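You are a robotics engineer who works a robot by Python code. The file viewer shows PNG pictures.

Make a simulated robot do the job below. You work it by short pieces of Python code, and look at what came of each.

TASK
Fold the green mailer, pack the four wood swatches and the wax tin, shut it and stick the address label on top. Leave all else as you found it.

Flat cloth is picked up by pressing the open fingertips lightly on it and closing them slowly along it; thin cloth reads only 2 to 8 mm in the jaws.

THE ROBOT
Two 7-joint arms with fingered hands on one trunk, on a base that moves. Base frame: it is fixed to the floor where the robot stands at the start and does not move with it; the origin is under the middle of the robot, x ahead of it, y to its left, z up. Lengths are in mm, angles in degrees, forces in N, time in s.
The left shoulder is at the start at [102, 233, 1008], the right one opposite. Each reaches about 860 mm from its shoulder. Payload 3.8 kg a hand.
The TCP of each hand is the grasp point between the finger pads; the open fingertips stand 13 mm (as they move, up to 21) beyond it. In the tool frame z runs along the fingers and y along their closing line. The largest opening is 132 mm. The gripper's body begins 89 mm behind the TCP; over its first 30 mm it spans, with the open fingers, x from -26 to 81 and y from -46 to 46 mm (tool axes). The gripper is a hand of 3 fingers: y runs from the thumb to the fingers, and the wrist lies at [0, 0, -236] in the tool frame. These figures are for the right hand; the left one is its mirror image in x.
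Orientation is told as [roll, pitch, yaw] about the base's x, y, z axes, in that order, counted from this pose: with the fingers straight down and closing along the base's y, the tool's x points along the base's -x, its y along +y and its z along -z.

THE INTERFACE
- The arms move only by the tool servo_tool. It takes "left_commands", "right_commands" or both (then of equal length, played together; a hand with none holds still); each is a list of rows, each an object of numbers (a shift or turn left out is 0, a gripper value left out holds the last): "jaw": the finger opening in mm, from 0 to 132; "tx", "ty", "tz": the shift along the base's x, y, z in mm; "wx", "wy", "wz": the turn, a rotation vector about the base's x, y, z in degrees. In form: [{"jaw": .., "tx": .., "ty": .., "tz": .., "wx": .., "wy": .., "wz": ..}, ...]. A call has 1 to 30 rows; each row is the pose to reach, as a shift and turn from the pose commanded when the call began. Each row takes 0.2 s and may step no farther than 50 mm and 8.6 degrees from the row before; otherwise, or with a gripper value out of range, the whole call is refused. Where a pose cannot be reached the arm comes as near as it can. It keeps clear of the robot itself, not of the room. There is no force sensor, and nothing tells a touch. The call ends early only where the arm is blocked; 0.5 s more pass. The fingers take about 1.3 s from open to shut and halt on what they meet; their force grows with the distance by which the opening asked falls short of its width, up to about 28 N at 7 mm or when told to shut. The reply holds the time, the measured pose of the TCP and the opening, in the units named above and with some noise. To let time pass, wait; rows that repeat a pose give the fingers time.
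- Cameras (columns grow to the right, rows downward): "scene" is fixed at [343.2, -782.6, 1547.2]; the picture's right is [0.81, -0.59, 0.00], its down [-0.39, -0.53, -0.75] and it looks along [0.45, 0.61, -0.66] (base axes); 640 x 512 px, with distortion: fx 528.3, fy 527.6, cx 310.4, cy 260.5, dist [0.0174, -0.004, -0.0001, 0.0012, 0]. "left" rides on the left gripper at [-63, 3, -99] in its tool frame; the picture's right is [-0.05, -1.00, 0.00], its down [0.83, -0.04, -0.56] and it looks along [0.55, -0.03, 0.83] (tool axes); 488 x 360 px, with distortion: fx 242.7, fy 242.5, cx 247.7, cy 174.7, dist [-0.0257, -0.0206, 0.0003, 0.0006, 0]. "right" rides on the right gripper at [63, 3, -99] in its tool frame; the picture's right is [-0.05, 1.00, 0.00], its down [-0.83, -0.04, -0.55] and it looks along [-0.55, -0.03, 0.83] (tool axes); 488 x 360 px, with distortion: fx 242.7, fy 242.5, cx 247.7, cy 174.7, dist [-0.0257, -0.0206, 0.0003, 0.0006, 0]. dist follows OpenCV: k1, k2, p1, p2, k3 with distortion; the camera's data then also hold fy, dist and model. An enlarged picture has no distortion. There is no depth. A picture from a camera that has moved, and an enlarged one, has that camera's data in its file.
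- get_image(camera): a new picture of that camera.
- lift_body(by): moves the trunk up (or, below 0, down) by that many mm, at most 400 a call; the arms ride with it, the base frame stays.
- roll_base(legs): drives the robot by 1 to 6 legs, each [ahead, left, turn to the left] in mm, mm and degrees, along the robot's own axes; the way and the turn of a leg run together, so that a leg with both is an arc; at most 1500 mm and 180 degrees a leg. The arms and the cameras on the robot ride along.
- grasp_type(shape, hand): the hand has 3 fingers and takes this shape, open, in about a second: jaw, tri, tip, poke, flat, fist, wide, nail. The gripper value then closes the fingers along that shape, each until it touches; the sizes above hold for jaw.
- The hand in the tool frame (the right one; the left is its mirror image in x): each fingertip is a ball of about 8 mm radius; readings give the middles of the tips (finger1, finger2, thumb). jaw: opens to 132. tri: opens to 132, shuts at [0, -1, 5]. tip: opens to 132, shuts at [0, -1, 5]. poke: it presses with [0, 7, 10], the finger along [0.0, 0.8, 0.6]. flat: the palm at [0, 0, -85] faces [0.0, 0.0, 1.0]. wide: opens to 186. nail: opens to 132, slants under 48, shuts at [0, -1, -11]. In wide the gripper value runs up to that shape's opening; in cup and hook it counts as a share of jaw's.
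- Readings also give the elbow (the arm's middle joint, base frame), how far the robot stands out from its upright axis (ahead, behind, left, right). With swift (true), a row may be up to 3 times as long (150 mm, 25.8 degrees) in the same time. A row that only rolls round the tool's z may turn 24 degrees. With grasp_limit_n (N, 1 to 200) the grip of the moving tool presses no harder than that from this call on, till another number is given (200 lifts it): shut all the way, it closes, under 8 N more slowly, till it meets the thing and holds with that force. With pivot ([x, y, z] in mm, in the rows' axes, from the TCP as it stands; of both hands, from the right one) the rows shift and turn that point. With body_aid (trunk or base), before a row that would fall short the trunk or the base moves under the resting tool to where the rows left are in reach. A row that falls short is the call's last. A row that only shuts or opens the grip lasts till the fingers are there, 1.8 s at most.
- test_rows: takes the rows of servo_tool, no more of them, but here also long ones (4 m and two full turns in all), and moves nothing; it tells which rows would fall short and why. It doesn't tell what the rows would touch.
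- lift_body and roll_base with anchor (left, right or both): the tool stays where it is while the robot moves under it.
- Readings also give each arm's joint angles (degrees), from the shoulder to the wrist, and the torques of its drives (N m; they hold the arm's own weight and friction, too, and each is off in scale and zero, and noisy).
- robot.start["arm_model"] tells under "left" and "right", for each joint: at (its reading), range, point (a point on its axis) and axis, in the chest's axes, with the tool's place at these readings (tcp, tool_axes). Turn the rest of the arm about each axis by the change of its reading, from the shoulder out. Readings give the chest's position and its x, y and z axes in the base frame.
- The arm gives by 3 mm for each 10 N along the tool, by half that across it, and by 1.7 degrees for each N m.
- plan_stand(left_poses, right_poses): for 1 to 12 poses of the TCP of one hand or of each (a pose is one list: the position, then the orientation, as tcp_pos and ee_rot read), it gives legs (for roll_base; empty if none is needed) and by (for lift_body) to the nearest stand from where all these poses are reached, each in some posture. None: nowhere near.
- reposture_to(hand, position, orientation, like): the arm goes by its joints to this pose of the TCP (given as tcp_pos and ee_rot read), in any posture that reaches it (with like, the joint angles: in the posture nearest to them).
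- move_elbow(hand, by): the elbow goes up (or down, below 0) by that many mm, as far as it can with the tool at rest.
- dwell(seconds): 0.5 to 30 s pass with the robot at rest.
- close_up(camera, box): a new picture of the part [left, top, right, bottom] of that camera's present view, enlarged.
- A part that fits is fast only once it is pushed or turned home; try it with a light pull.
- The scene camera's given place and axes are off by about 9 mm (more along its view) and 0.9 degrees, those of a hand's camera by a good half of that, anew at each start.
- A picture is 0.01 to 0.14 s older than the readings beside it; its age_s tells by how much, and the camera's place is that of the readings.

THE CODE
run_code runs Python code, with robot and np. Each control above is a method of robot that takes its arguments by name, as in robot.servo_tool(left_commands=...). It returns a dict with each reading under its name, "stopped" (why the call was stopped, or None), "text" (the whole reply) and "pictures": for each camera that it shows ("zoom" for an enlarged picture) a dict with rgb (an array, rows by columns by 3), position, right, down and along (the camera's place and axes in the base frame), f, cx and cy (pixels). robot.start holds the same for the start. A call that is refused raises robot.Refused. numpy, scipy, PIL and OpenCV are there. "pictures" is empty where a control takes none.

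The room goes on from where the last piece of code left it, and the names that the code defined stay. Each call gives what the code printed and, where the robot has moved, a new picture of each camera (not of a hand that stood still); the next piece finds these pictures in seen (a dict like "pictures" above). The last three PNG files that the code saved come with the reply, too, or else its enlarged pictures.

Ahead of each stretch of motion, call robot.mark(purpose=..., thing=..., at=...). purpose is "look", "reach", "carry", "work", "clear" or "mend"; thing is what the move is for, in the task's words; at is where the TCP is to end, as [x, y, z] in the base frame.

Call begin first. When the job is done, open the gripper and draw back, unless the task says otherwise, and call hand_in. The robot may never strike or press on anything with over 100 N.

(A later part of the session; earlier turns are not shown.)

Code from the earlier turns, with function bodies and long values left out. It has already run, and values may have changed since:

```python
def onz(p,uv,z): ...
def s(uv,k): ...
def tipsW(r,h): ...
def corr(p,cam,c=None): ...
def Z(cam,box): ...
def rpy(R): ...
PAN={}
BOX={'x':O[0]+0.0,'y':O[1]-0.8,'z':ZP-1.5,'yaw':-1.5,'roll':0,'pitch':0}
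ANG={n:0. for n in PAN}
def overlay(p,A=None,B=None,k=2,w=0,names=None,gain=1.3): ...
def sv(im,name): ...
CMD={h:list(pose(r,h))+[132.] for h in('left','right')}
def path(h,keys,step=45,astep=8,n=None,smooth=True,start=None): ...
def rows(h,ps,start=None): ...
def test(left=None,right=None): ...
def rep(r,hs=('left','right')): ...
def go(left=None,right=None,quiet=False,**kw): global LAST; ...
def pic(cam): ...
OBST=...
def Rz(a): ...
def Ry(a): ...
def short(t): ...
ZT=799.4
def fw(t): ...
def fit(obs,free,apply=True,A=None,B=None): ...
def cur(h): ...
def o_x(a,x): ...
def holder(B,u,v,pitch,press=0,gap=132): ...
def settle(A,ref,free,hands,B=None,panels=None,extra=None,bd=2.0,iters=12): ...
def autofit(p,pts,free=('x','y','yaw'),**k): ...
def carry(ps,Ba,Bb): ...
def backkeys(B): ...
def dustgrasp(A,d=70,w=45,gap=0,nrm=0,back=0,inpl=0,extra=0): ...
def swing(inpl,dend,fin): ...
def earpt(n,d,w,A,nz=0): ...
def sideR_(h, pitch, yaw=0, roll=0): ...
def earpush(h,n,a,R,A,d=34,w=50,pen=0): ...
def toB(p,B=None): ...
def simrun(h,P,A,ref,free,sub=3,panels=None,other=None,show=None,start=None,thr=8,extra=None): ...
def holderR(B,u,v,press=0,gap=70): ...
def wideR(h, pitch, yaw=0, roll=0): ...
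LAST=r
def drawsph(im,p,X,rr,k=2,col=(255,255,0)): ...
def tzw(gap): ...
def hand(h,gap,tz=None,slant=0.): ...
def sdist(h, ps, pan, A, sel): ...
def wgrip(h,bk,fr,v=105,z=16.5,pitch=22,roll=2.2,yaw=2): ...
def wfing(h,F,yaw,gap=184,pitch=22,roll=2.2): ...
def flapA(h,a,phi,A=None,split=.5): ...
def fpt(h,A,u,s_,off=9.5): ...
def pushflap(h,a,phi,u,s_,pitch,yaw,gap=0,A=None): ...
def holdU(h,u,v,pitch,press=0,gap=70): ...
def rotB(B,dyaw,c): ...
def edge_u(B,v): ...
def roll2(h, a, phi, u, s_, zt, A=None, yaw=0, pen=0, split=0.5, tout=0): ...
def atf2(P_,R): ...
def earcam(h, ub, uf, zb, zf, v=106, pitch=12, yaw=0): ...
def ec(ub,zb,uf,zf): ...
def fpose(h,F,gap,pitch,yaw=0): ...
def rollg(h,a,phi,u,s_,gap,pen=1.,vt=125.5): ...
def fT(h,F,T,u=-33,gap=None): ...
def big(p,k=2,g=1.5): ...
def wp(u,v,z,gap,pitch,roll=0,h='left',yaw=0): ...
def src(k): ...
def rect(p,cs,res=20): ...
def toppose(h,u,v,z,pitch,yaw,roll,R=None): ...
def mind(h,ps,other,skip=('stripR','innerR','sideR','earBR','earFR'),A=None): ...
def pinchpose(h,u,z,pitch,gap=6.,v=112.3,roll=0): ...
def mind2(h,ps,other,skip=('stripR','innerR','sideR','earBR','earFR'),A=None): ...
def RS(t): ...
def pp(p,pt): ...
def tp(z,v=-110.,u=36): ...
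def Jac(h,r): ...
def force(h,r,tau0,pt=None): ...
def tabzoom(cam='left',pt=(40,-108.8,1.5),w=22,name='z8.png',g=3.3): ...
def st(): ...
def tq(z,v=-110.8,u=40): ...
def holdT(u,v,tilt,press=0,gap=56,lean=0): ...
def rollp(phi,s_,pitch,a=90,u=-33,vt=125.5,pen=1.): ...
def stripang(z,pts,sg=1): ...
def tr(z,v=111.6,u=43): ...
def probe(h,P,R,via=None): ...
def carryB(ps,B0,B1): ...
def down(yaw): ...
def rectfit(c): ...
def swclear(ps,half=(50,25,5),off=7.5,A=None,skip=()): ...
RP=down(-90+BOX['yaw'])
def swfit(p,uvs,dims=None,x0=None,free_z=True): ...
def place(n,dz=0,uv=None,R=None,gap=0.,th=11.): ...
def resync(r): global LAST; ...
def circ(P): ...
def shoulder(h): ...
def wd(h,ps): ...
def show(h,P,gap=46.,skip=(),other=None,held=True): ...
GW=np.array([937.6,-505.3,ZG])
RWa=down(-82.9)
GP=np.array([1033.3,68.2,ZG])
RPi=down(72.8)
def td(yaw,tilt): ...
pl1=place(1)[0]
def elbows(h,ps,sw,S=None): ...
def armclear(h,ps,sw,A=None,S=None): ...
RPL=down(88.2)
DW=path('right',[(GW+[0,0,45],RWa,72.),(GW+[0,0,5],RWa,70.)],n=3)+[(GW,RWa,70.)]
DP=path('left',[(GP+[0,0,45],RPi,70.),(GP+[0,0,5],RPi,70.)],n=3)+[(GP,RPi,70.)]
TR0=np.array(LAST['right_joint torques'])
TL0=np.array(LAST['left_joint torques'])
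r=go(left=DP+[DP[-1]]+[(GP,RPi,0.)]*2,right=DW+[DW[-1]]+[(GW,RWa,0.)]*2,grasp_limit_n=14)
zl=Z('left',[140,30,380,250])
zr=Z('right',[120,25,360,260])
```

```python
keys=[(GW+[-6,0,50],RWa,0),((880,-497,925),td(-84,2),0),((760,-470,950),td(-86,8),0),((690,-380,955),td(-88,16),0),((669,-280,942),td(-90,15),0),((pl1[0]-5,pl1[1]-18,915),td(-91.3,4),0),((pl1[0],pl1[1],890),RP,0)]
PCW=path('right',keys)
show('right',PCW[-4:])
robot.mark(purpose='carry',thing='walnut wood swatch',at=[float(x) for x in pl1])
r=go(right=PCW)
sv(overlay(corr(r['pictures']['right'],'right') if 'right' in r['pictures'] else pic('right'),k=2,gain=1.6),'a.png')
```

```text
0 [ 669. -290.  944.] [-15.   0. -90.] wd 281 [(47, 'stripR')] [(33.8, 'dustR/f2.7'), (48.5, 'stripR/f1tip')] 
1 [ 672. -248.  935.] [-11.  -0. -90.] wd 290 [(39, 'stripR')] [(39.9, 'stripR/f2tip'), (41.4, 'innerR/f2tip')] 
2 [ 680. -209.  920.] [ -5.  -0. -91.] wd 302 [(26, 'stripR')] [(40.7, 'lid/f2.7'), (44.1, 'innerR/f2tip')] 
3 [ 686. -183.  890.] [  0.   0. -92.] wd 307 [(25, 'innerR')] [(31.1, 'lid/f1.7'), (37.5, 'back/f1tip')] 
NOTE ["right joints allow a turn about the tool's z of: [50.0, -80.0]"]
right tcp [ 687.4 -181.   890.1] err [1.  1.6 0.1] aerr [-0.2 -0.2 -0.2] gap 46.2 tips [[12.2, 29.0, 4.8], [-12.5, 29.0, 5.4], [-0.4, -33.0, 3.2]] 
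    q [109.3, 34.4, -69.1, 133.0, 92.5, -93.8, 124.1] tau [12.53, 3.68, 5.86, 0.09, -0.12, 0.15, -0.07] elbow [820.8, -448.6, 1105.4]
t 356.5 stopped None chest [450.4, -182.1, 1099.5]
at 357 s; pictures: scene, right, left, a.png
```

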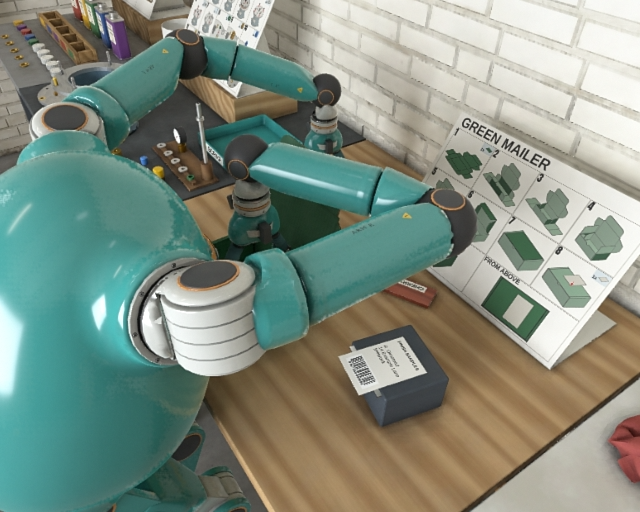

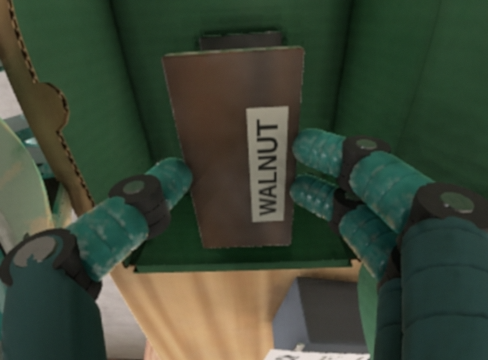

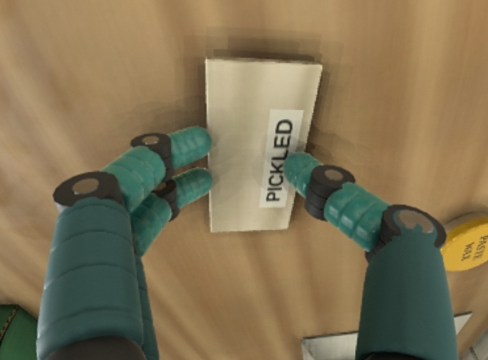

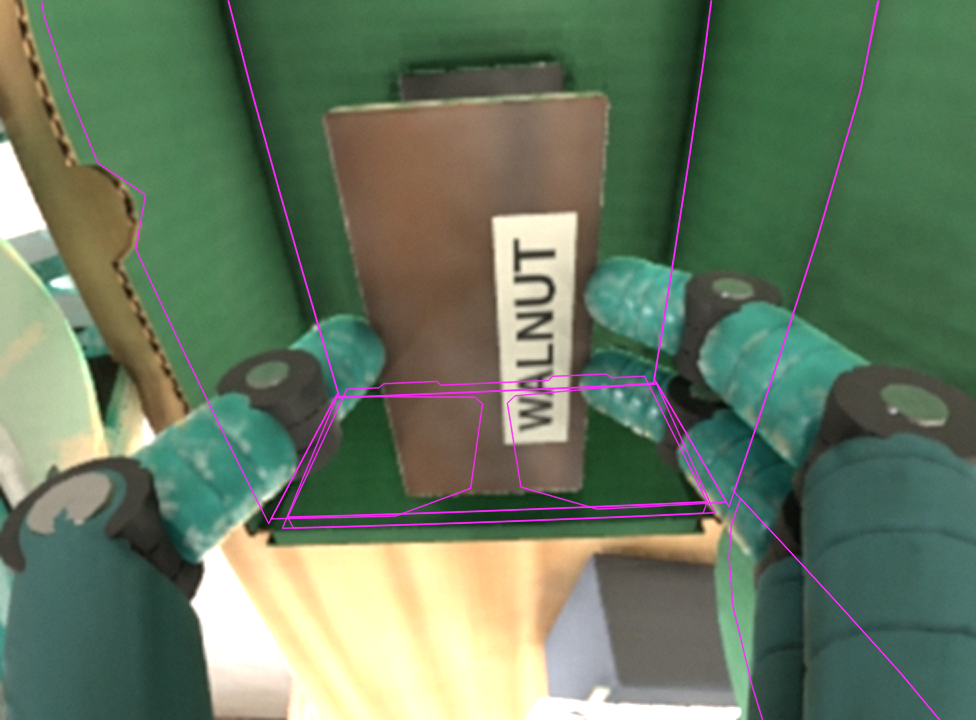

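```python
pr_=pic('right'); sv(big(pr_,2,1.7),'a.png')
zr=Z('right',[170,10,320,120]); sv(big(zr,2,1.9),'b.png')
rep(LAST,['left']); print(tipsW(LAST,'left'))
print({k:np.round(PAN[k][1],1).tolist() for k in('stripR','front','back','base','lid','tuck','dustR')})
```

```text
left tcp [1032.6   68.2  819. ] err [-0.7  0.   6.2] aerr [-0.  -0.4 -0.2] gap 39.2 tips [[-12.4, 27.8, 5.2], [12.4, 28.2, 4.0], [0.0, -25.5, 3.1]] 
    q [113.0, 57.7, -100.6, 71.6, -73.5, 70.3, 16.9] tau [13.49, 3.0, 4.11, -1.38, 0.06, -0.43, 0.01] elbow [781.4, 203.1, 1147.3]
t 356.5 stopped None chest [450.4, -182.1, 1099.5]
[[1009.8   88.3  813.6]
 [1002.    64.8  814.8]
 [1057.    60.6  816.1]]
{'stripR': [[-72.0, -188.5, 0.0], [72.0, -188.5, 0.0], [72.0, -195.0, 0.0], [-72.0, -195.0, 0.0]], 'front': [[-74.5, -112.3, 0.0], [-74.5, 112.3, 0.0], [-148.0, 112.3, 0.0], [-148.0, 10.0, 0.0], [-138.0, 0.0, 0.0], [-148.0, -10.0, 0.0], [-148.0, -112.3, 0.0]], 'back': [[74.5, -112.3, 0.0], [74.5, 112.3, 0.0], [148.0, 112.3, 0.0], [148.0, -112.3, 0.0]], 'base': [[-74.5, -115.5, 0.0], [74.5, -115.5, 0.0], [74.5, 115.5, 0.0], [-74.5, 115.5, 0.0]], 'lid': [[148.0, -104.5, 0.0], [148.0, 104.5, 0.0], [293.5, 104.5, 0.0], [293.5, -104.5, 0.0]], 'tuck': [[293.5, -99.5, 0.0], [293.5, 99.5, 0.0], [338.0, 99.5, 0.0], [348.0, 98.0, 0.0], [355.0, 93.0, 0.0], [360.0, 85.0, 0.0], [361.0, 76.0, 0.0], [361.0, -76.0, 0.0], [360.0, -85.0, 0.0], [355.0, -93.0, 0.0], [348.0, -98.0, 0.0], [338.0, -99.5, 0.0]], 'dustR': [[151.0, -104.5, 0.0], [153.0, -115.0, 0.0], [158.0, -125.0, 0.0], [168.0, -138.0, 0.0], [187.0, -153.0, 0.0], [212.0, -168.0, 0.0], [264.0, -168.0, 0.0], [287.0, -104.5, 0.0]]}
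at 357 s; pictures: a.png, b.png
```

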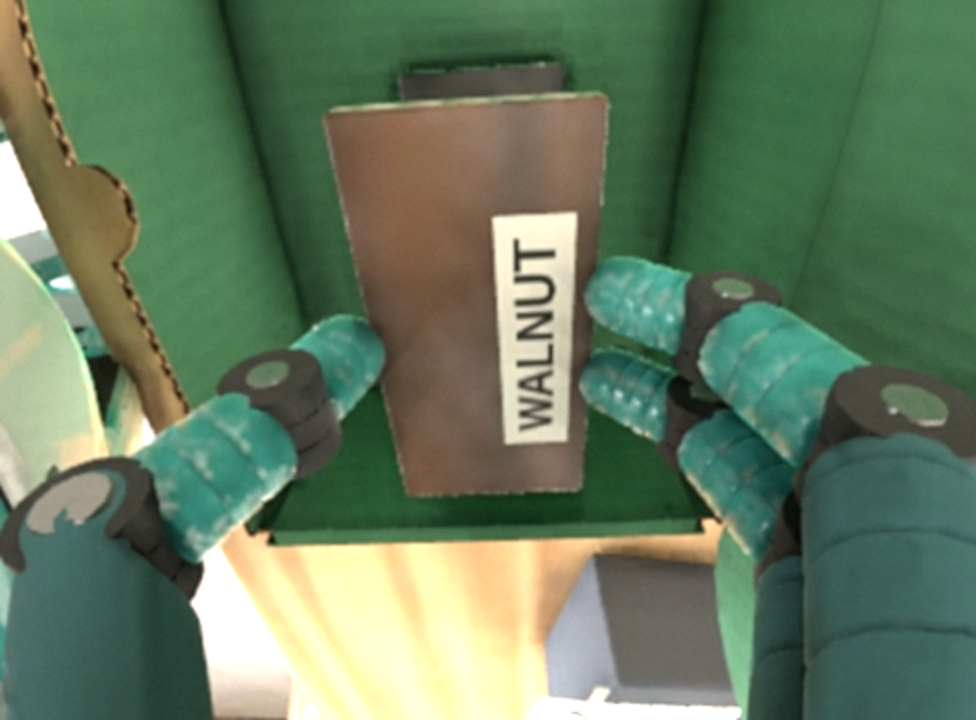

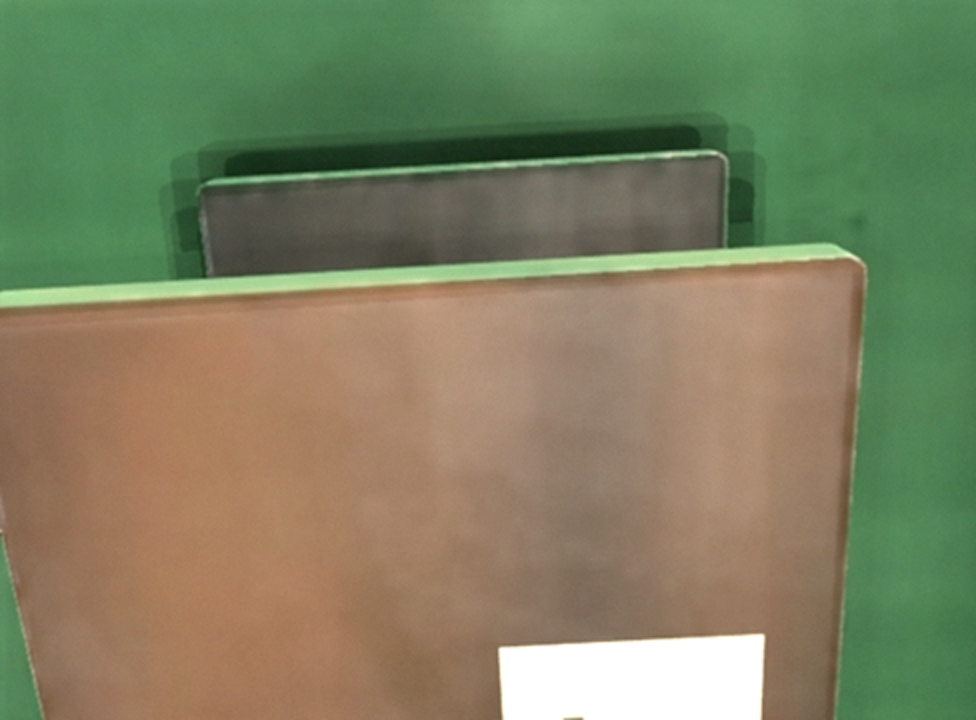

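```python
a,b=[onz(zr,s(q,2),ZT+14) for q in [(200,188),(728,156)]]
print(a,b,np.linalg.norm(a-b),np.degrees(np.arctan2(*(b-a)[[1,0]])))
e=(b-a)/np.linalg.norm(b-a); nrm=np.array([e[1],-e[0],0]); ce=(a+b)/2+50*nrm; print('ebony centre',ce)
xw=swfit(pr_,[s(q,2) for q in [(326,114),(609,97),(583,490),(407,495)]],(100,50),[686,-182,886,-92,0,0]); print('tcp',cur('right')[0])
BOX_scene=dict(BOX); ANG_keep=dict(ANG)
obs=[('stripR',(-72,-188.5,0),pr_,s((269,545),2)),('stripR',(72,-188.5,0),pr_,s((703,532),2)),('front',(-148,10,0),pr_,s((82,167),2)),('front',(-148,-10,0),pr_,s((116,262),2)),
('base',[(-73,-60,0),(-73,40,0)],pr_,s((247,100),2)),('base',[(73,-60,0),(73,40,0)],pr_,s((690,100),2)),('lid',[(148,-60,0),(148,40,0)],pr_,s((862,100),2))]
a_,b_=fit(obs,['x','y','yaw'],apply=False); print(BOX)
```

```text
[ 663.1 -131.   813.4] [ 713.1 -132.5  813.4] 50.079857723075904 -1.7541490753458266
ebony centre [ 686.6 -181.8  813.4]
x [ 684.8 -182.5  887.7  -91.9   -1.     0.5] res 0.49
tcp [ 687.4 -181.   890.1]
{'x': 681.0, 'y': -154.9, 'yaw': -4.6} res mm [ 4.8 10.7  1.9  2.3  1.8  2.   4.3]
{'x': np.float64(684.4481332049903), 'y': np.float64(-149.49425038729763), 'z': 800.9, 'yaw': np.float64(-1.8330224450538202), 'roll': 0, 'pitch': 0}
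at 357 s; pictures: none, as the robot has not moved
```

```python
z1=Z('right',[100,190,400,330]); sv(overlay(z1,k=2,gain=1.8,names=['stripR','innerR','front','back']),'a.png')
z2=Z('scene',[190,170,370,330]); sv(overlay(z2,k=2,gain=1.4),'b.png')
z3=Z('left',[0,270,120,360]); sv(overlay(z3,k=2,gain=1.4),'c.png')
```

```text
at 357 s; pictures: a.png, b.png, c.png
```

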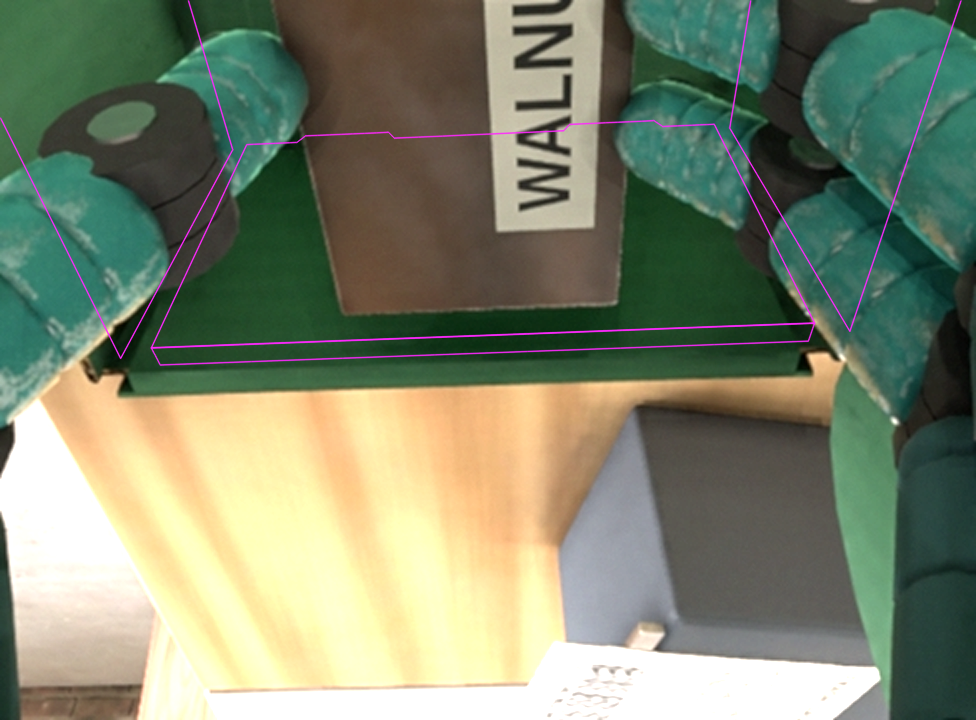

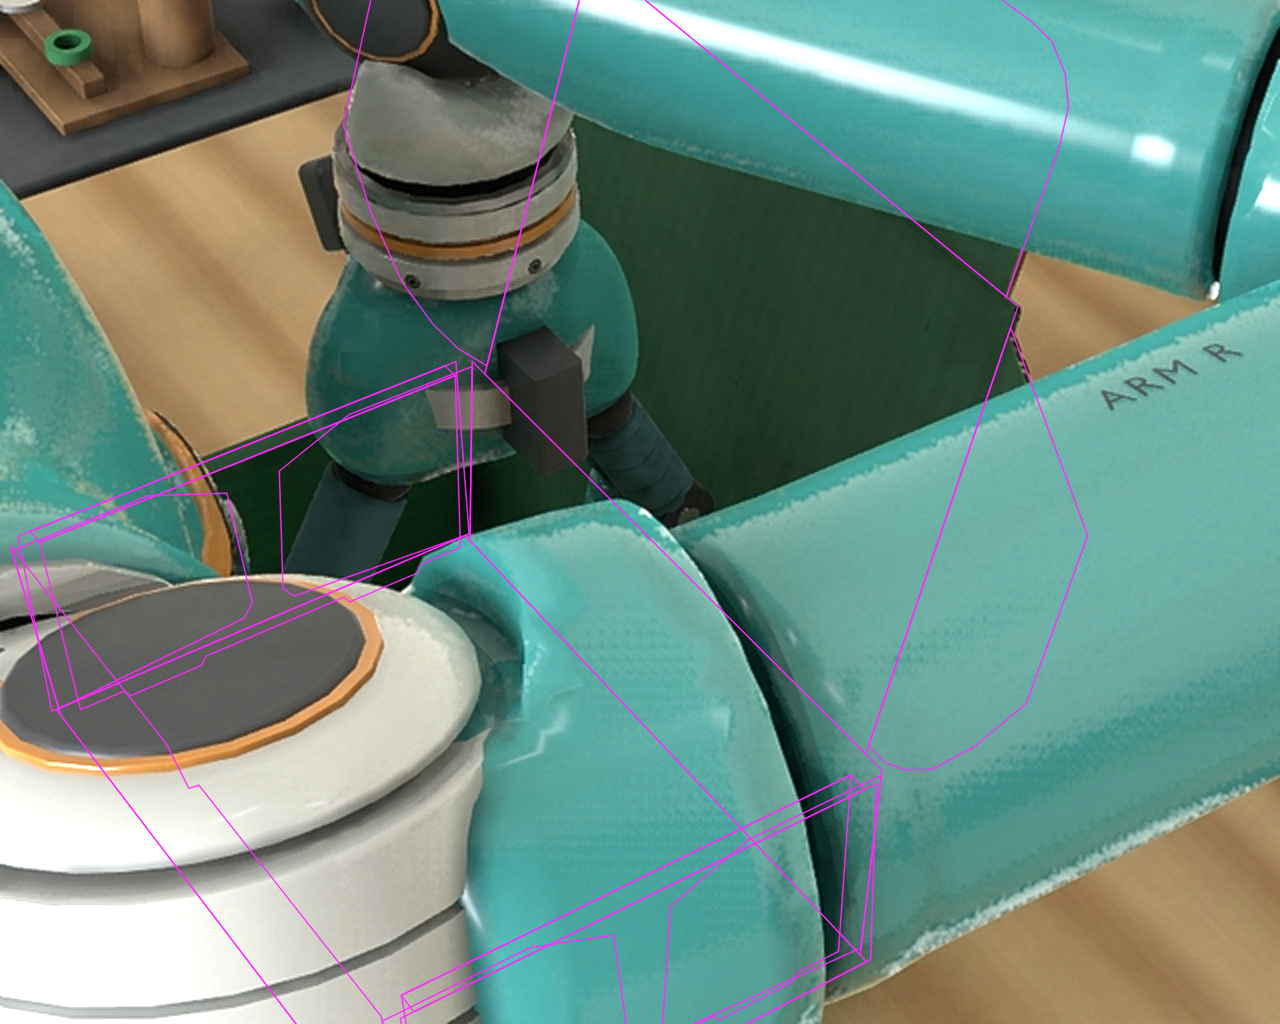

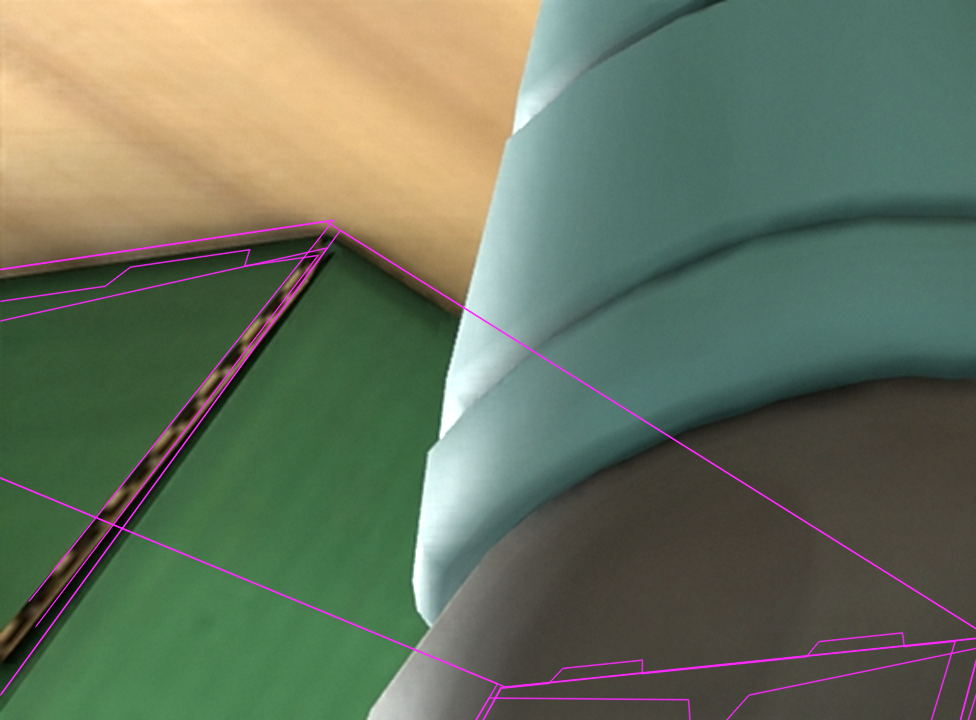

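```python
p1=np.array([688.0,-182.0,826.6])
GP2=np.array([1033.0,68.0,810.0])
TR0=np.array(LAST['right_joint torques'])
robot.mark(purpose='carry',thing='walnut wood swatch',at=[float(x) for x in p1])
r=go(right=[(p1+[0,0,30],RP,0.),(p1+[0,0,7],RP,0.),(p1+[0,0,1],RP,0.),(p1,RP,0.)],left=[(GP+[0,0,2],RPi,66.),(GP+[0,0,1],RPi,66.),(GP2+[0,0,1],RPi,66.),(GP2,RPi,66.)])
print(force('right',r,TR0)[0],force('left',r,TL0)[0]); print(tipsW(r,'left'))
print([(sw,)+armclear('right',cur('right'),sw) for sw in(-10,-5,0)])
```

```text
NOTE ["left joints allow a turn about the tool's z of: [190.0, -160.0]", "right joints allow a turn about the tool's z of: [50.0, -290.0]"]
left tcp [1033.3   66.6  814.8] err [ 0.3 -1.4  4.8] aerr [ 0.2  0.2 -0.2] gap 69.9 tips [[-11.7, 39.7, 4.7], [12.0, 40.6, 5.1], [0.5, -48.1, 4.6]] 
    q [112.6, 57.1, -100.7, 70.8, -73.5, 70.4, 16.5] tau [15.13, 3.06, 4.74, -1.0, 0.25, 0.15, -0.11] elbow [781.0, 201.2, 1143.4]
right tcp [ 688.2 -180.9  826.4] err [ 0.2  1.1 -0.2] aerr [-0.2 -0.1  0.1] gap 46.2 tips [[12.2, 29.0, 4.8], [-12.5, 29.0, 5.4], [-0.4, -33.0, 3.2]] 
    q [102.7, 33.0, -76.9, 132.2, 81.2, -90.9, 122.9] tau [12.92, 2.64, 5.61, 0.56, -0.04, 0.03, 0.0] elbow [817.1, -449.2, 1064.1]
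t 357.8 stopped None chest [451.5, -183.0, 1099.6]
[ 1.6 -0.3 -0.8] [ 2.8 -0.6  2.6]
[[ 998.9   89.6  810.3]
 [ 991.    67.3  809.8]
 [1079.    51.8  810. ]]
[(-10, (14, 'dustR'), array([ 813., -451., 1034.])), (-5, (25, 'dustR'), array([ 817., -451., 1057.])), (0, (36, 'dustR'), array([ 820., -449., 1080.]))]
at 358 s; pictures: scene, right, left
```

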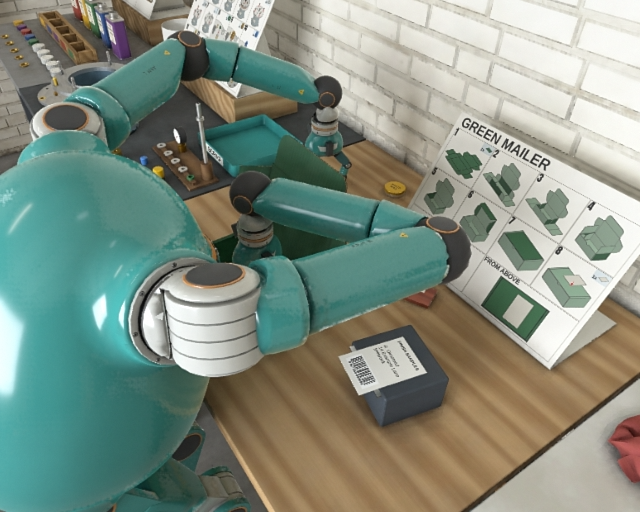

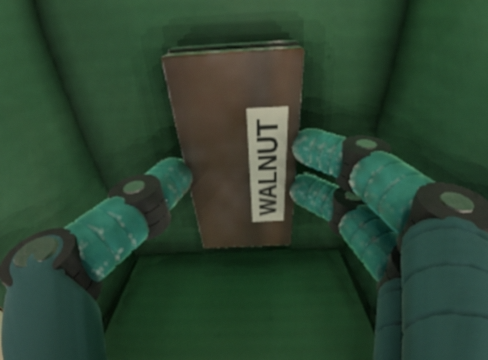

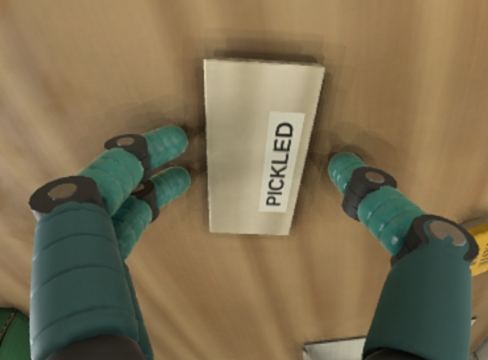

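```python
p1b=p1-[0,0,1.6]
RCh=down(-67.2); HC=np.array([944.5,-316.5,878.])
keys=[((p1[0],p1[1],870),RP,62),((p1[0]-6,p1[1]-20,915),td(-91.3,4),64),((669,-280,942),td(-90,15),66),((688,-380,950),td(-88,16),68),((755,-452,945),td(-84,9),70),((850,-440,930),td(-78,2),70),((925,-365,905),td(-70,0),70),(HC,RCh,70)]
PO=path('right',keys,start=(p1b,RP,60.))
show('right',PO,held=False)
RR=[(p1b,RP,0.),(p1b,RP,60.)]+PO
print(len(RR),short(test(right=RR)))
```

```text
0 [ 688. -182.  868.] [  0.   0. -92.] wd 303  [(18.7, 'lid/f1.7'), (25.3, 'back/f1.1')] 
1 [ 683. -197.  910.] [ -3.  -0. -91.] wd 300  [(31.7, 'lid/f2.7'), (39.3, 'back/f2tip')] 
2 [ 676. -229.  930.] [ -8.  -0. -91.] wd 290  [(38.2, 'stripR/f2tip'), (38.7, 'lid/f2.7')] 
3 [ 669. -274.  941.] [-14.  -0. -90.] wd 278  [(32.7, 'dustR/f2.7'), (42.0, 'stripR/f1tip')] 
4 [ 672. -316.  946.] [-15.   0. -89.] wd 266  [(24.0, 'dustR/f2.7'), (58.2, 'lid/f1.7')] 
5 [ 682. -359.  949.] [-16.   0. -89.] wd 264  [(27.0, 'dustR/f1.7'), (87.8, 'lid/f1.7')] 
6 [ 696. -398.  950.] [-15.   1. -87.] wd 268  [(56.0, 'dustR/f1.7'), (99.7, 'lid/cam')] 
7 [ 726. -437.  948.] [-11.   1. -86.] wd 285  [(71.3, 'dustR/cam'), (115.9, 'lid/cam')] 
8 [ 761. -452.  944.] [ -8.   1. -84.] wd 308  [(73.0, 'dustR/cam'), (118.7, 'lid/cam')] 
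9 [ 804. -448.  939.] [ -5.   1. -81.] wd 337  [(70.1, 'dustR/cam'), (109.9, 'lid/cam')] 
10 [ 847. -441.  931.] [ -2.   0. -78.] wd 364  [(76.5, 'dustR/cam'), (105.1, 'tuck/cam')] 
11 [ 881. -421.  923.] [ -1.   0. -75.] wd 392  [(85.1, 'dustR/cam'), (96.9, 'tuck/cam')] 
12 [ 911. -387.  913.] [ -0.   0. -72.] wd 418  [(86.6, 'tuck/cam'), (89.6, 'dustR/cam')] 
13 [ 932. -353.  899.] [  0.   0. -69.] wd 439  [(87.2, 'tuck/cam'), (89.7, 'lid/cam')] 
14 [ 944. -316.  878.] [  0.   0. -67.] wd 458  [(93.7, 'tuck/wrist'), (98.8, 'lid/cam')] 
17 every row is in reach
at 358 s; pictures: scene
```

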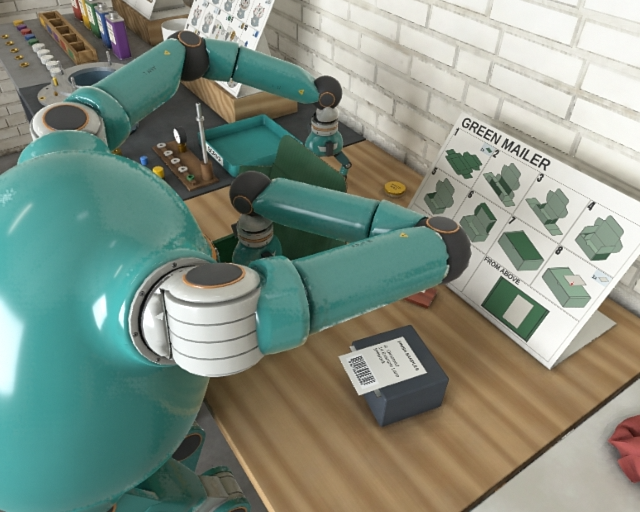

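```python
robot.mark(purpose='reach',thing='cherry wood swatch',at=[float(x) for x in HC])
LL=[(GP2,RPi,66.)]*12+[(GP2,RPi,0.)]*5
r=go(right=RR,left=LL,grasp_limit_n=7)
print(force('left',r,TL0)[0]); print(tipsW(r,'left'))
zl=Z('left',[140,30,380,250]); sv(big(zl,2,1.15),'a.png')
zc=Z('right',[130,10,360,190]); sv(big(zc,2,1.4),'b.png')
```

```text
NOTE ["left joints allow a turn about the tool's z of: [190.0, -160.0]", "right joints allow a turn about the tool's z of: [130.0, -210.0]"]
left tcp [1031.8   68.3  814.6] err [-1.2  0.3  4.6] aerr [ 0.1  0.3 -0.2] gap 47.9 tips [[-11.6, 33.1, 5.6], [11.7, 32.9, 5.2], [0.0, -30.8, 4.2]] 
    q [112.6, 57.1, -100.7, 71.0, -73.4, 70.4, 16.6] tau [15.12, 2.98, 4.81, -1.03, 0.1, -0.41, -0.05] elbow [780.9, 202.4, 1143.5]
right tcp [ 945.1 -315.4  877. ] err [ 0.6  1.1 -1. ] aerr [ 0.   0.2 -0.1] gap 68.4 tips [[12.0, 41.7, 5.8], [-11.9, 42.5, 4.4], [-0.1, -43.7, 4.0]] 
    q [94.1, 51.9, -55.9, 95.3, 83.7, -100.0, 39.5] tau [15.4, 5.57, 6.55, 0.93, -0.09, 0.17, 0.01] elbow [785.1, -562.2, 1067.2]
t 362.5 stopped None chest [451.3, -182.9, 1099.6]
[ 1.2 -0.3  3.6]
[[1003.7   89.3  809.2]
 [ 996.9   67.   809.6]
 [1061.2   59.1  810.2]]
at 362 s; pictures: scene, right, left, a.png, b.png
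```

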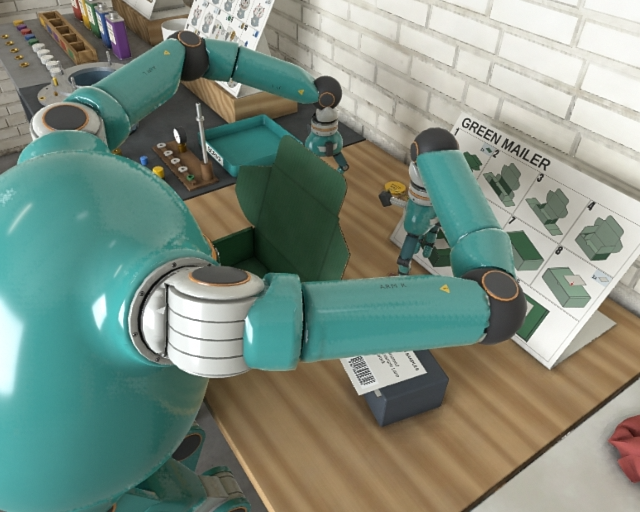

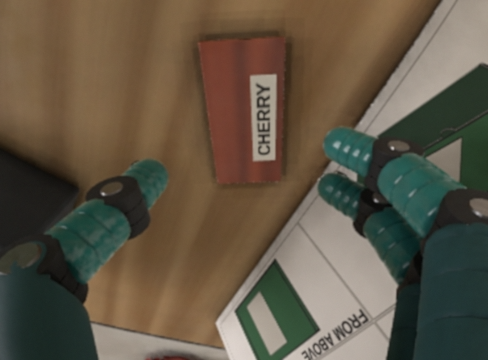

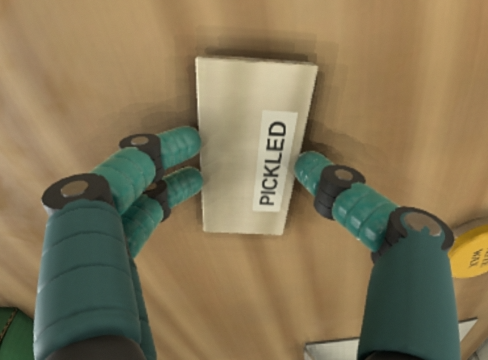

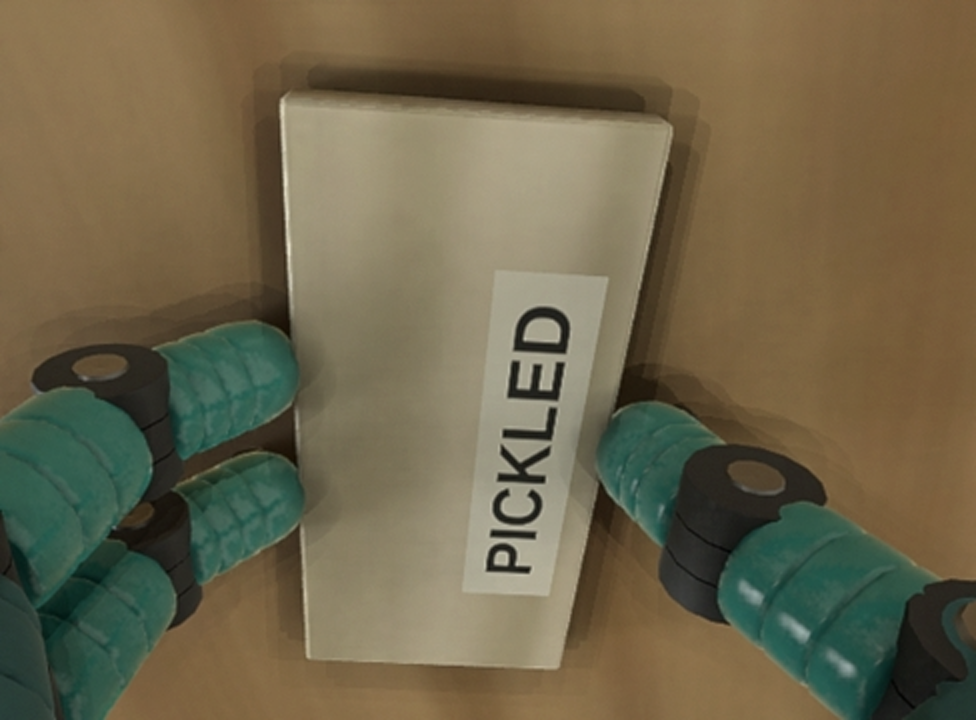

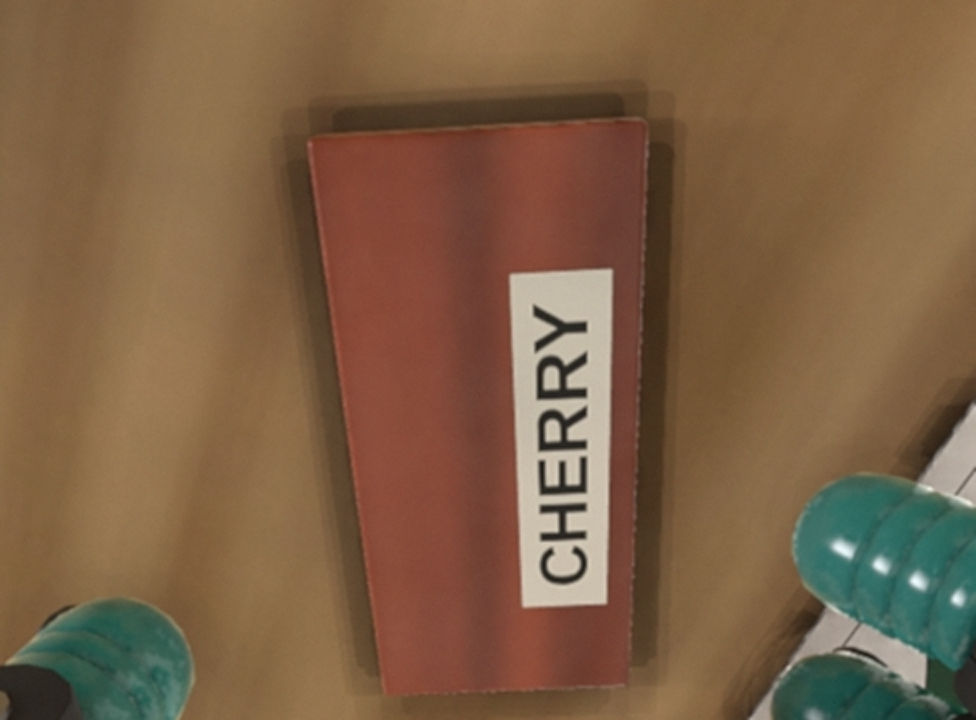

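```python
cc=rectfit([onz(zc,s(q,2),ZT+11.5) for q in [(309,142),(648,122),(628,686),(384,694)]])
OBST.pop('cherry',None)
GC=np.array([cc[0]-0.3,cc[1]-1.0,811.5]); RCh=down(-67.3)
pl2=np.array([686.5,-182.0,0])
keysL=[(GP2+[-5,2,50],RPi,0),((930,88,915),td(77,2),0),((790,100,950),td(82,8),0),((696,66,970),td(86,18),0),((658,-20,970),td(88,21),0),((657,-100,952),td(88.2,15),0),((pl2[0]-5,pl2[1]+14,918),td(88.2,4),0),((pl2[0],pl2[1],893),RPL,0)]
PCP=path('left',keysL)
show('left',PCP[7:])
n=len(PCP)
DC=[(HC,RCh,70.)]*(n-8)+path('right',[(GC+[0,0,25],RCh,68.),(GC+[0,0,4],RCh,66.)],n=3)+[(GC,RCh,66.)]*2+[(GC,RCh,0.)]*3
print(len(DC),n,GC,short(test(left=PCP,right=DC)))
```

```text
centre [ 947.3 -317.4  810.9] len 100.1 wid 49.9 yaw -67.7 -67.5
0 [750.  93. 960.] [12.  1. 84.] wd 315 [(38, 'dustL')] [(75.6, 'dustL/backbox'), (113.0, 'lid/backbox')] 
1 [709.  76. 969.] [16.  1. 85.] wd 292 [(34, 'dustL')] [(57.1, 'dustL/th.7'), (111.3, 'lid/body')] 
2 [682.  50. 970.] [19.  1. 87.] wd 275 [(52, 'dustL')] [(38.6, 'dustL/th.7'), (101.2, 'lid/th.7')] 
3 [663.   7. 970.] [20.  1. 88.] wd 264 [(69, 'dustL')] [(28.8, 'dustL/th.7'), (80.0, 'stripL/thtip')] 
4 [658. -36. 969.] [20.  1. 88.] wd 269 [(70, 'stripL')] [(49.0, 'dustL/th.7'), (69.4, 'stripL/thtip')] 
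5 [657. -80. 958.] [17.  1. 88.] wd 273 [(60, 'stripL')] [(68.4, 'lid/th.7'), (71.5, 'stripL/thtip')] 
6 [ 661. -121.  945.] [12.  0. 88.] wd 282 [(57, 'stripL')] [(63.4, 'lid/th.7'), (67.0, 'front/f1tip')] 
7 [ 677. -158.  926.] [ 6.  0. 88.] wd 298 [(59, 'front')] [(45.8, 'lid/th.7'), (55.7, 'front/f1tip')] 
8 [ 686. -182.  893.] [ 0.  0. 88.] wd 302 [(25, 'innerR')] [(31.9, 'lid/th.7'), (38.2, 'back/thtip')] 
16 16 [ 947.  -318.4  811.5] every row is in reach
at 362 s; pictures: scene
```

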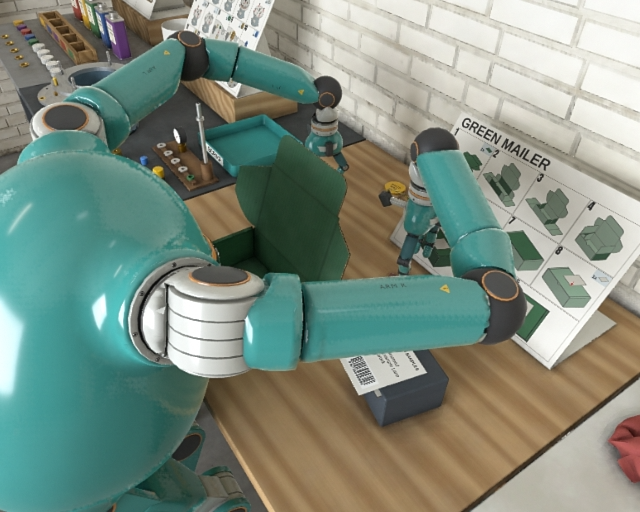

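```python
robot.mark(purpose='carry',thing='pickled wood swatch',at=[686.5,-182,836])
r=go(left=PCP,grasp_limit_n=8)
pl_=pic('left'); sv(overlay(pl_,k=2,gain=1.6),'a.png')
print([(sw,)+armclear('left',(np.array([686.5,-182,836]),RPL),sw) for sw in(-10,0,10,20)])
```

```text
NOTE ["left joints allow a turn about the tool's z of: [260.0, -70.0]"]
left tcp [ 684.  -183.1  897. ] err [-2.5 -1.1  4. ] aerr [0.  0.1 0.2] gap 46.6 tips [[-12.1, 31.7, 5.3], [11.5, 32.3, 5.1], [-0.7, -29.4, 4.1]] 
    q [146.0, 37.5, -101.0, 133.0, -72.8, 56.3, 113.9] tau [11.38, 3.21, 4.66, -1.07, -0.17, -0.12, 0.05] elbow [766.3, 59.0, 1291.7]
t 366.3 stopped None chest [451.2, -181.3, 1099.4]
[(-10, (6, 'dustL'), array([ 807.,   92., 1045.])), (0, (28, 'tuck'), array([ 814.,   89., 1092.])), (10, (37, 'tuck'), array([ 816.,   80., 1138.])), (20, (51, 'tuck'), array([ 811.,   67., 1183.]))]
at 366 s; pictures: scene, left, a.png
```

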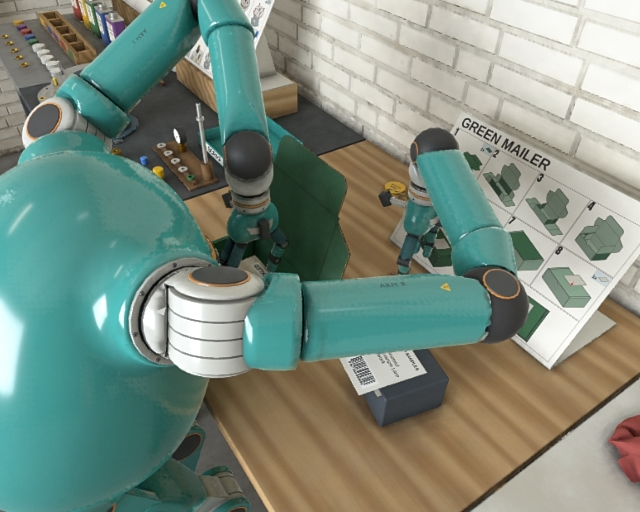

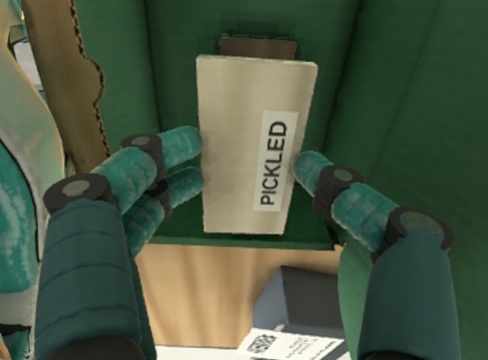

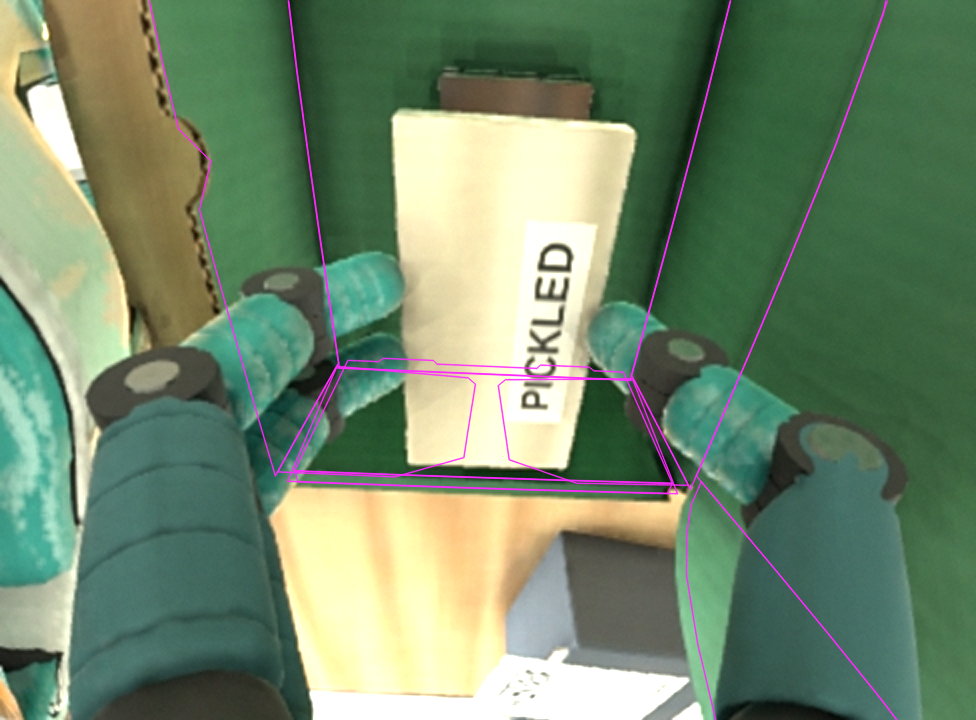

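```python
CMD['left'][0]=CMD['left'][0]+np.array([-1.5,-0.5,3.8])
zl=Z('left',[185,15,335,125]); sv(big(zl,2,1.5),'a.png')
xp=swfit(pl_,[s(q,2) for q in [(567,469),(407,465),(392,118),(636,133)]],(100,50),[686,-182,892,88,0,0]); print(cur('left')[0])
```

```text
x [ 683.  -182.1  892.3   87.9    0.7    1. ] res 0.71
[ 684.  -183.1  897. ]
at 366 s; pictures: a.png
```

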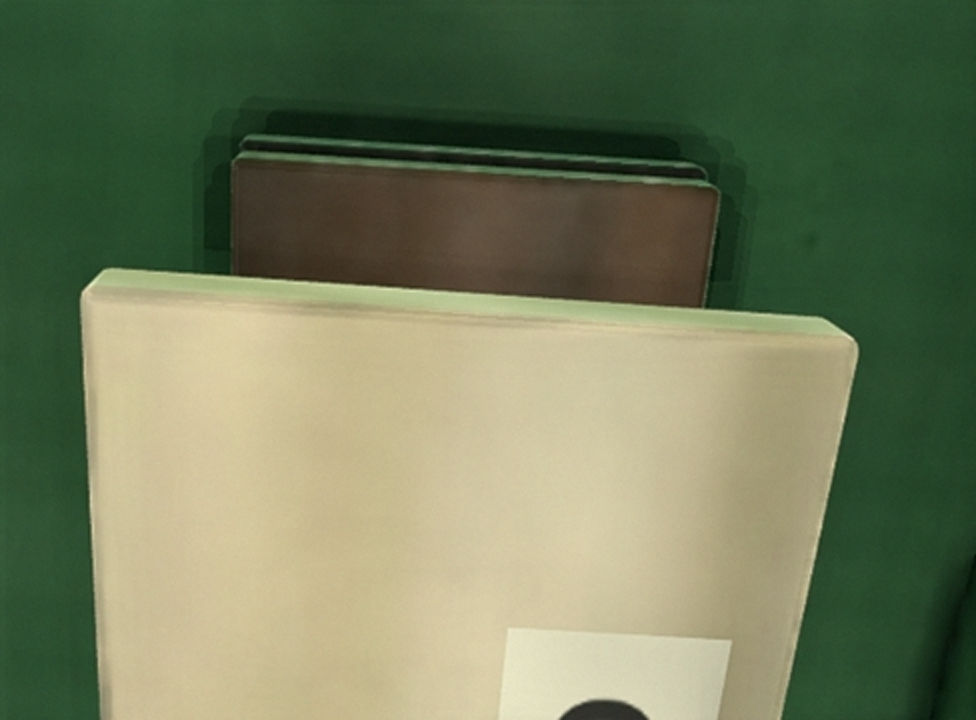

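```python
a,b=[onz(zl,s(q,2),823.) for q in [(232,163),(721,192)]]
e=(b-a)/np.linalg.norm(b-a); nrm=np.array([e[1],-e[0],0]); ce=(a+b)/2+50*nrm; print(np.linalg.norm(a-b),np.degrees(np.arctan2(e[1],e[0])),'walnut centre',ce)
TIN=np.array([1173.3,-42.5,ZT])
for yaw in (172,-8):
  for th in (0,6,10,13,16,20):
    Rt=Rz(-8)@Ry(-th)@Rz(8)@down(yaw)
    ps=(TIN+[0,0,16],Rt,70.)
    t=robot.test_rows(left_commands=rows('left',path('left',[((700,60,980),td(88,18),70),((900,60,930),down(100 if yaw>0 else 70),70),(TIN+[-30,0,70],Rt,70),ps],step=49)[:30]))['text']
    print(yaw,th,round(wd('left',ps)),short(t)[:330])
print(robot.plan_stand(left_poses=[[1173.3,-42.5,815,0,0,172]]))
```

```text
49.149501862176294 -1.3585176935208767 walnut centre [ 687.4 -180.6  823. ]
172 0 689 left hand would fall short: row 28, 29, 30 (row 28: the arm is stretched; short by 17.0 mm and 5.0 degrees; no clear posture reaches the last pose from here; it does with the base 100.0 mm ahead and 0.0 to the left; it does with the tool turned by [-4.0, -30.0
172 6 665 left hand would fall short: row 29, 30 (row 29: the arm is stretched; short by 7.0 mm and 2.0 degrees; no clear posture reaches the last pose from here; it does with the base 100.0 mm ahead and 0.0 to the left; it does with the tool turned by [18.0, -24.0, 2.0
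172 10 649 left hand would fall short: row 30 (row 30: the arm is stretched; short by 9.0 mm and 0.0 degrees; the last pose is in reach with the trunk moved by -50.0 mm; with body_aid the robot looks for a place from which the rows are in reach)
172 13 637 every row is in reach
172 16 626 every row is in reach
172 20 611 every row is in reach
-8 0 689 left hand would fall short: row 29, 30 (row 29: the arm is stretched; short by 16.0 mm and 5.0 degrees; no clear posture reaches the last pose from here; it does with the base 100.0 mm ahead and 0.0 to the left; it does with the tool turned by [18.0, -24.0, 0.
-8 6 665 left hand would fall short: row 30 (row 30: the arm is stretched; short by 6.0 mm and 2.0 degrees; the last pose is in reach with the trunk moved by -50.0 mm; with body_aid the robot looks for a place from which the rows are in reach)
-8 10 649 every row is in reach
-8 13 637 every row is in reach
-8 16 626 every row is in reach
-8 20 611 every row is in reach
{'stopped': None, 'text': 'legs: [[0.0, 0.0, -60.0]]\nby: 0.0', 'legs': [[0.0, 0.0, -60.0]], 'by': 0.0, 'pictures': {}}
at 366 s; pictures: scene
```

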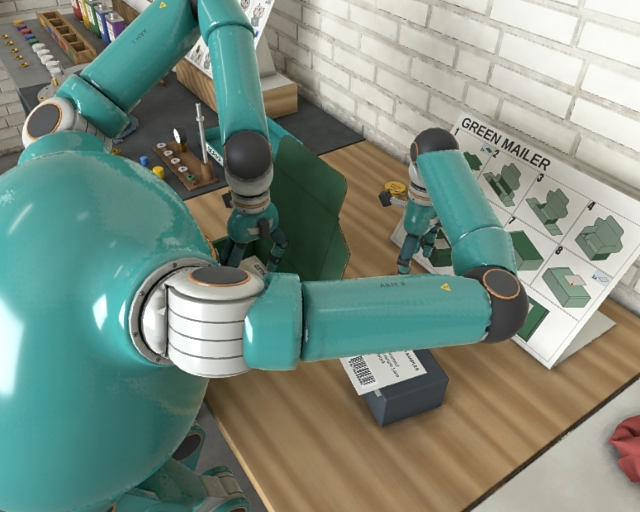

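```python
for th in (3,5,7,9,11,13,15):
    Rt=Rz(-8)@Ry(-th)@Rz(8)@down(172)
    print(th,np.round(rpy(Rt),1),robot.plan_stand(left_poses=[[1173.3,-42.5,816]+[float(x) for x in rpy(Rt)]])['text'].replace('\n',' '))
```

```text
3 [  0.   3. 172.] legs: [[0.0, 0.0, -60.0]] by: 0.0
5 [  0.   5. 172.] legs: [[0.0, 75.0, 0.0], [0.0, 0.0, -60.0]] by: 0.0
7 [  0.   7. 172.] legs: [[0.0, 0.0, -60.0]] by: 0.0
9 [  0.   9. 172.] legs: [[0.0, 0.0, -60.0]] by: 0.0
11 [  0.  11. 172.] legs: [[0.0, 0.0, -60.0]] by: 0.0
13 [  0.  13. 172.] legs: [[0.0, 0.0, -60.0]] by: 0.0
15 [  0.  15. 172.] legs: [[0.0, 0.0, -30.0]] by: 0.0
at 366 s; pictures: scene
```

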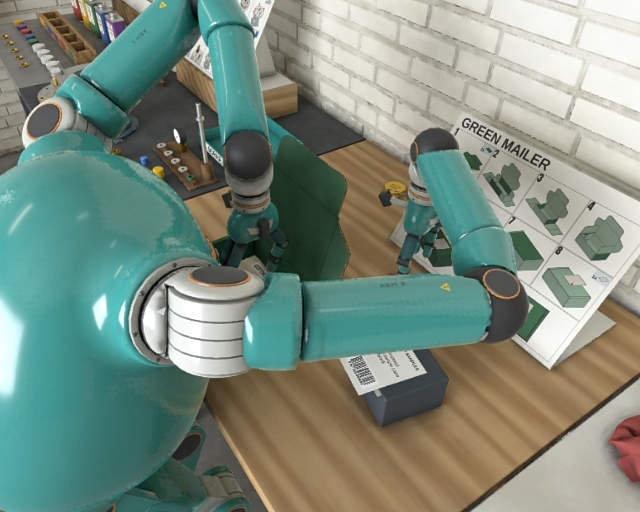

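```python
p2=np.array([688.3,-181.5,836.6])
TL0=np.array(LAST['left_joint torques']); TR0=np.array(LAST['right_joint torques'])
robot.mark(purpose='carry',thing='pickled wood swatch',at=[float(x) for x in p2])
r=go(left=[(p2+[0,0,30],RPL,0.),(p2+[0,0,7],RPL,0.),(p2+[0,0,1],RPL,0.),(p2,RPL,0.)],right=[(GC+[0,0,32],RCh,68.),(GC+[0,0,8],RCh,66.),(GC+[0,0,1],RCh,66.),(GC,RCh,66.)])
print(force('left',r,TL0)[0],force('right',r,TR0)[0]); print(tipsW(r,'right'))
```

```text
NOTE ["left joints allow a turn about the tool's z of: [290.0, -50.0]", "right joints allow a turn about the tool's z of: [140.0, -210.0]"]
left tcp [ 688.8 -181.8  834.5] err [ 0.5 -0.3 -2.1] aerr [0.  0.  0.2] gap 46.6 tips [[-12.1, 31.7, 5.3], [11.5, 32.3, 5.1], [-0.7, -29.4, 4.1]] 
    q [141.0, 31.9, -108.3, 132.2, -84.9, 51.0, 120.0] tau [11.89, 4.0, 4.59, -0.33, -0.15, -0.12, -0.02] elbow [787.6, 33.9, 1257.0]
right tcp [ 948.3 -317.2  814.4] err [1.3 1.2 2.9] aerr [ 0.3 -0.2 -0. ] gap 65.4 tips [[12.0, 40.6, 5.3], [-11.9, 41.0, 5.1], [0.2, -41.7, 3.8]] 
    q [89.4, 51.1, -59.4, 94.7, 78.8, -93.3, 38.4] tau [12.25, 5.14, 4.33, 0.92, 0.04, 0.1, 0.01] elbow [779.5, -565.7, 1038.2]
t 367.6 stopped None chest [451.5, -181.3, 1098.5]
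[ 0.5 -2.2 -3.6] [ 1.2 -0.1  5.6]
[[ 981.1 -290.4  809.4]
 [ 990.7 -312.3  809.5]
 [ 909.8 -333.1  810.4]]
at 368 s; pictures: scene, right, left
```

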